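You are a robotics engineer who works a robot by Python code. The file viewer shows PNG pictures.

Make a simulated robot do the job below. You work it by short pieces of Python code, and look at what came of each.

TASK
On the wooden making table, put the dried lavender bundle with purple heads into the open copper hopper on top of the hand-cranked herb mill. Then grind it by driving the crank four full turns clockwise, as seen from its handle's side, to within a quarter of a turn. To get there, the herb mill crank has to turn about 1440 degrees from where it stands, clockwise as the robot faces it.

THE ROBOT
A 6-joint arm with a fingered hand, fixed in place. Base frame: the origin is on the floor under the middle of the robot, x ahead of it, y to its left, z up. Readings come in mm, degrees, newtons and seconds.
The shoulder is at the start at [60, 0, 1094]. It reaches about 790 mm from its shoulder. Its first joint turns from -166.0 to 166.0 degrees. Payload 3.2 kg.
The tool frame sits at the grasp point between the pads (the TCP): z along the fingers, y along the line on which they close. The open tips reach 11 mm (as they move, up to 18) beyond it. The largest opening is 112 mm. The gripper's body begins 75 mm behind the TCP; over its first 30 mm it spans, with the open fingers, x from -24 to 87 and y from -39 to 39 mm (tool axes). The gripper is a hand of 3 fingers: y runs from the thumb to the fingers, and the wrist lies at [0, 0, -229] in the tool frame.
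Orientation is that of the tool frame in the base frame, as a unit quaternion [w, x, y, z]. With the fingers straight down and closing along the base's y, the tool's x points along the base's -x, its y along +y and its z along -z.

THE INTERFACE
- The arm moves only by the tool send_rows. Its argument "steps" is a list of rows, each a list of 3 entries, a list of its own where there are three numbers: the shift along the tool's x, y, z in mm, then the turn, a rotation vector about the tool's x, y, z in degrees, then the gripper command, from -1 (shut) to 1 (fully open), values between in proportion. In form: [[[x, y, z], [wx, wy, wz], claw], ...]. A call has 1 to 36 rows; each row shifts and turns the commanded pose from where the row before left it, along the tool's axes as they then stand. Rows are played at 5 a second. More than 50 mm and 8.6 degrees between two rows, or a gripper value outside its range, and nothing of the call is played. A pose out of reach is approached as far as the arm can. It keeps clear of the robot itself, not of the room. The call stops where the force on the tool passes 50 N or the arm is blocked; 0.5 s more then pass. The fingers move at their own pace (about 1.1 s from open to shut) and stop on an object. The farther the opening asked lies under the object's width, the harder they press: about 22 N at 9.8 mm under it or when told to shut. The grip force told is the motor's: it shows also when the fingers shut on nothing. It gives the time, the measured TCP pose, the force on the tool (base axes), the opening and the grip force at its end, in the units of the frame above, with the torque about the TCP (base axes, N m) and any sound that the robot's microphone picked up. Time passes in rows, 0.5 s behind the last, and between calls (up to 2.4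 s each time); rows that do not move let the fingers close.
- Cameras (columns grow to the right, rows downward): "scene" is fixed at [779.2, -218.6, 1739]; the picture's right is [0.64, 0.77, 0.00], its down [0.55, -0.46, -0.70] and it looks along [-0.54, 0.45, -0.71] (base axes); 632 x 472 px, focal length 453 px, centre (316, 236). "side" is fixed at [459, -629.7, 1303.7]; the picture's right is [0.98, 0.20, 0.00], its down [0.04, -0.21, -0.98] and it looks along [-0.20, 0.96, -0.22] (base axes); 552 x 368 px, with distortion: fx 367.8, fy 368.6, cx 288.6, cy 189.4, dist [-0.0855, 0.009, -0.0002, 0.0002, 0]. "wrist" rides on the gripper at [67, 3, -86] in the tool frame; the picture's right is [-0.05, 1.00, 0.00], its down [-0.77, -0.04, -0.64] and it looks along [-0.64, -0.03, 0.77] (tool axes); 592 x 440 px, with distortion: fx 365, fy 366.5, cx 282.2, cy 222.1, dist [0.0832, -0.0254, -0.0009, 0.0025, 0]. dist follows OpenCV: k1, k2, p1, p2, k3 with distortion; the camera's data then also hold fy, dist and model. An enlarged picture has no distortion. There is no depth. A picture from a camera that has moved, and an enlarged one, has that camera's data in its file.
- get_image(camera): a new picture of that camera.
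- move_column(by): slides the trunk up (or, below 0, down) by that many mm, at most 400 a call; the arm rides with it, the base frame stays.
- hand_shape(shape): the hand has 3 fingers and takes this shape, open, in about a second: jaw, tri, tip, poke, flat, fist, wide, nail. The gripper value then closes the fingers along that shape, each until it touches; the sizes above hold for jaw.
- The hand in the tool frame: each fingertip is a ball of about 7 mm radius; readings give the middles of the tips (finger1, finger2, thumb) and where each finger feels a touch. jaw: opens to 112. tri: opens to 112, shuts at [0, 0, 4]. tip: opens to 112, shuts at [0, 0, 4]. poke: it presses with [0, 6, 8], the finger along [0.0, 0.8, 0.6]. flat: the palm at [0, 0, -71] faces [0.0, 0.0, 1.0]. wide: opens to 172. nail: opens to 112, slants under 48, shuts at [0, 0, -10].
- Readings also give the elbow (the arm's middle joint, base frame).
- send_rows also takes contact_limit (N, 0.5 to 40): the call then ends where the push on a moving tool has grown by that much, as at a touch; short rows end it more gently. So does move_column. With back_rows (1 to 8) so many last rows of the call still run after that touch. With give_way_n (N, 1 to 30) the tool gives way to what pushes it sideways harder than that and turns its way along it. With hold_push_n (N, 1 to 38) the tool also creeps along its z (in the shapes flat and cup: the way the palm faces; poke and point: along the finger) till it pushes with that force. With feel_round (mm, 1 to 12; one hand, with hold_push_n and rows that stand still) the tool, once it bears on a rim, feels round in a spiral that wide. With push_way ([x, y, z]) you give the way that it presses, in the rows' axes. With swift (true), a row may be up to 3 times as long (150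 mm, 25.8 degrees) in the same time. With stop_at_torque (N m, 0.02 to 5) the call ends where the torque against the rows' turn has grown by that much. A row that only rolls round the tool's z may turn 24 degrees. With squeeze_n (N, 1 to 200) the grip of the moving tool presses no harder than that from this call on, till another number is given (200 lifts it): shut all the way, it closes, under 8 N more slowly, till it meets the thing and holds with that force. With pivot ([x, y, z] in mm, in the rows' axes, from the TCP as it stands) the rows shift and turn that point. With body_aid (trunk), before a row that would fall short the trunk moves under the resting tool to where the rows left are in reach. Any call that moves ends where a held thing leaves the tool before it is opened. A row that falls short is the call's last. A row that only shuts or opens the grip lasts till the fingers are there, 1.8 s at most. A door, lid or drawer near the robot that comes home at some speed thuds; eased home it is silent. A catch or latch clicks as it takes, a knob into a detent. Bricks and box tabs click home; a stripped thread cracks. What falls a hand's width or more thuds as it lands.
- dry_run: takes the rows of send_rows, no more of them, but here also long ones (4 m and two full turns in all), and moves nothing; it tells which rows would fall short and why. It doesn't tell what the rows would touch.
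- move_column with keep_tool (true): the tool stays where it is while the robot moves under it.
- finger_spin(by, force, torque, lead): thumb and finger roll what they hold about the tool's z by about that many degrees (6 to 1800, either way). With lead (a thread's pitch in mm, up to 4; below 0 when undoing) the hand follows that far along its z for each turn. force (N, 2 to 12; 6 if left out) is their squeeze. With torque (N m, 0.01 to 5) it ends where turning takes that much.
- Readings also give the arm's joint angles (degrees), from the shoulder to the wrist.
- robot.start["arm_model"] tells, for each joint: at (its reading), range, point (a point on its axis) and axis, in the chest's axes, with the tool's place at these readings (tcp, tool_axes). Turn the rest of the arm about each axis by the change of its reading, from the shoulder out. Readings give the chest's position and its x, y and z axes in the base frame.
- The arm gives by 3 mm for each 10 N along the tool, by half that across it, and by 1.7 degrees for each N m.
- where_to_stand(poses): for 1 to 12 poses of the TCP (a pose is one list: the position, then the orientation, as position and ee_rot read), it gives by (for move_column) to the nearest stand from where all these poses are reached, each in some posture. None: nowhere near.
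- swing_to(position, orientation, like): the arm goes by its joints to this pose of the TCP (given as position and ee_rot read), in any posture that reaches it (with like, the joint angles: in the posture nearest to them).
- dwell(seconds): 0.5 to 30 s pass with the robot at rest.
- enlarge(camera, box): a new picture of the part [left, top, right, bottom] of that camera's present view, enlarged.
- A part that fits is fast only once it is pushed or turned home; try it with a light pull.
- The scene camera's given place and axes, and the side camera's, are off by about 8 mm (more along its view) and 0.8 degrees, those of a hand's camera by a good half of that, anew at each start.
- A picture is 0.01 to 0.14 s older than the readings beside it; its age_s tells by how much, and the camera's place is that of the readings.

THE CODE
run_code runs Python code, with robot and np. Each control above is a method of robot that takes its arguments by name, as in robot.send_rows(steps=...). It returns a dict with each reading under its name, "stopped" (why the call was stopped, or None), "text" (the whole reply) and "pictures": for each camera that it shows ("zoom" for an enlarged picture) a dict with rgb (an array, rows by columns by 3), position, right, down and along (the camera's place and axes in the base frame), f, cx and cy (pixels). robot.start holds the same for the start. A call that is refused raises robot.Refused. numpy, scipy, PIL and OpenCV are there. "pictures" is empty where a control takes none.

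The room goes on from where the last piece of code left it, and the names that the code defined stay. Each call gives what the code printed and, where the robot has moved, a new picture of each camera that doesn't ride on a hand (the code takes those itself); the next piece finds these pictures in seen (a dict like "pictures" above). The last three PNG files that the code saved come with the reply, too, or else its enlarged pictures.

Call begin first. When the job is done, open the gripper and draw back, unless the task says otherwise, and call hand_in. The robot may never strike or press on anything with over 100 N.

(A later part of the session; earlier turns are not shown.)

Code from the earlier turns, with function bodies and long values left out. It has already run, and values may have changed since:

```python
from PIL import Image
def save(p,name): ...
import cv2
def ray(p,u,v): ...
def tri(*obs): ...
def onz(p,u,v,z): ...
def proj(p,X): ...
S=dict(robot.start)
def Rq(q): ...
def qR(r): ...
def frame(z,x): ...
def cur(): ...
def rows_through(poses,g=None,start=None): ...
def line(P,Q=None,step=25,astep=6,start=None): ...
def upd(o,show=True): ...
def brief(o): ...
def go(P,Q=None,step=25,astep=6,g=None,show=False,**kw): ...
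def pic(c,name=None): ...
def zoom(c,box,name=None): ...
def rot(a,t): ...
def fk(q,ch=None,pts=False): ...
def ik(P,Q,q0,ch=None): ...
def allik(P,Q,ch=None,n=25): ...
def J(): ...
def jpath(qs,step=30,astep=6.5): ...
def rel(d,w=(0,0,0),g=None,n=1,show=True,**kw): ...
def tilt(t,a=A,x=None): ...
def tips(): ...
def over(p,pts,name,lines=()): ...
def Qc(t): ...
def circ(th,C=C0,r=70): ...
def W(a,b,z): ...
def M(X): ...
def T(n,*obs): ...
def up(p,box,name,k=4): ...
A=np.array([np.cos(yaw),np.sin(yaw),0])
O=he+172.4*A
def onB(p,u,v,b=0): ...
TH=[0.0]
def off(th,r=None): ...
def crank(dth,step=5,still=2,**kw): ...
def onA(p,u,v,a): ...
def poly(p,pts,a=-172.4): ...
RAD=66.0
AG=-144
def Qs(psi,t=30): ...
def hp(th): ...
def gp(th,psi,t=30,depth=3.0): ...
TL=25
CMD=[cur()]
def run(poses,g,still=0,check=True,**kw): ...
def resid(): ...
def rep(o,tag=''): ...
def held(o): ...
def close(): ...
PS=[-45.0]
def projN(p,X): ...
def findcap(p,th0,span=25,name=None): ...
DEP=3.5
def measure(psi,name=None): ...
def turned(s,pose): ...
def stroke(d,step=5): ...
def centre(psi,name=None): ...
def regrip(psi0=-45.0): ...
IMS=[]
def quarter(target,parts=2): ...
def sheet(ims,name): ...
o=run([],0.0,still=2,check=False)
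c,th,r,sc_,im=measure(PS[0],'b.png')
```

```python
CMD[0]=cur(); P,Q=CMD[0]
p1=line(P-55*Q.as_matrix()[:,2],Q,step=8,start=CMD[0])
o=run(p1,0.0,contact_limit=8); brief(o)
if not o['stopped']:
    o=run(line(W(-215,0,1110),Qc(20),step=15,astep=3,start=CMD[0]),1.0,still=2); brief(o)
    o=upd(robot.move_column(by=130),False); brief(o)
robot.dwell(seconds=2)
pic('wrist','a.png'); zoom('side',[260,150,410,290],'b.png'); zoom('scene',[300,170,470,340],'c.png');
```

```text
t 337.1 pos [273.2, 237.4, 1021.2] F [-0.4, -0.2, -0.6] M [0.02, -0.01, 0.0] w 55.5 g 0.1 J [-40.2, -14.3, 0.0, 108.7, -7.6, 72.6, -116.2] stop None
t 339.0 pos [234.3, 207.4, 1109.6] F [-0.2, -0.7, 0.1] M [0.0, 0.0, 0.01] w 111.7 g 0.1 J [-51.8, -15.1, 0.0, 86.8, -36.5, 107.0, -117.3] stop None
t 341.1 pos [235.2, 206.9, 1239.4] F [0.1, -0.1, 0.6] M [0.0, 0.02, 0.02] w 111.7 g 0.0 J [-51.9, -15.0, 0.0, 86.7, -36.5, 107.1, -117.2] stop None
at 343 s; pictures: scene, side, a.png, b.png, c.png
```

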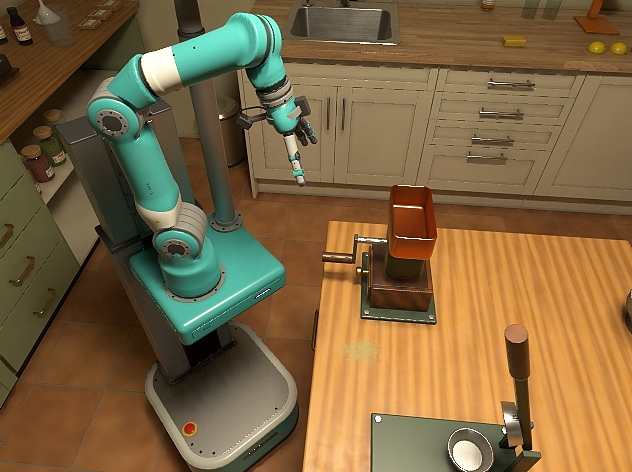

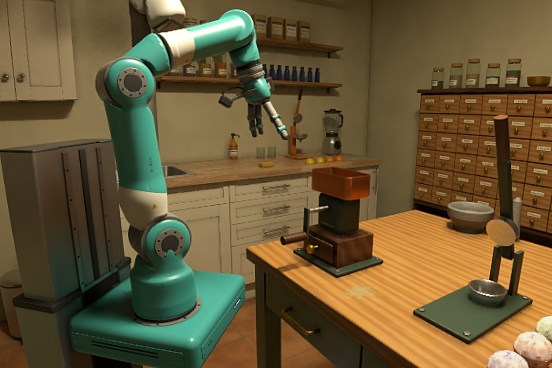

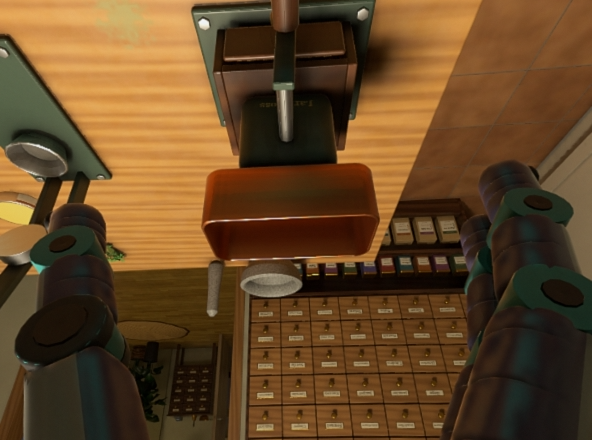

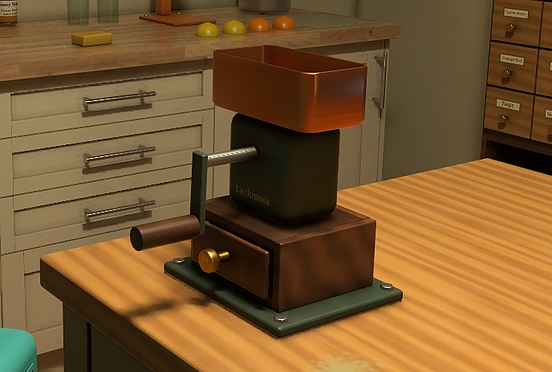

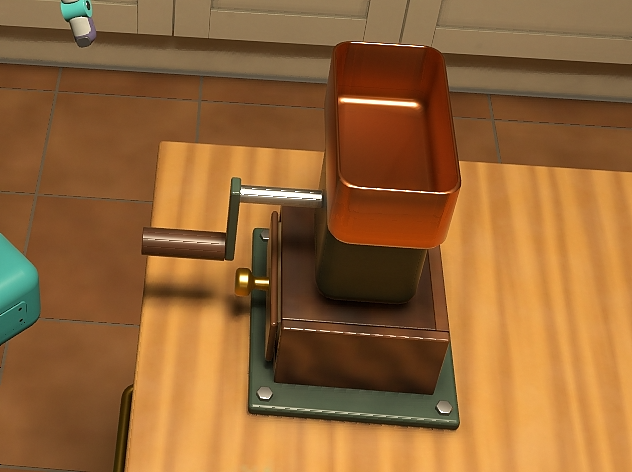

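Request:
hand_in()

```text
Handed in.
```

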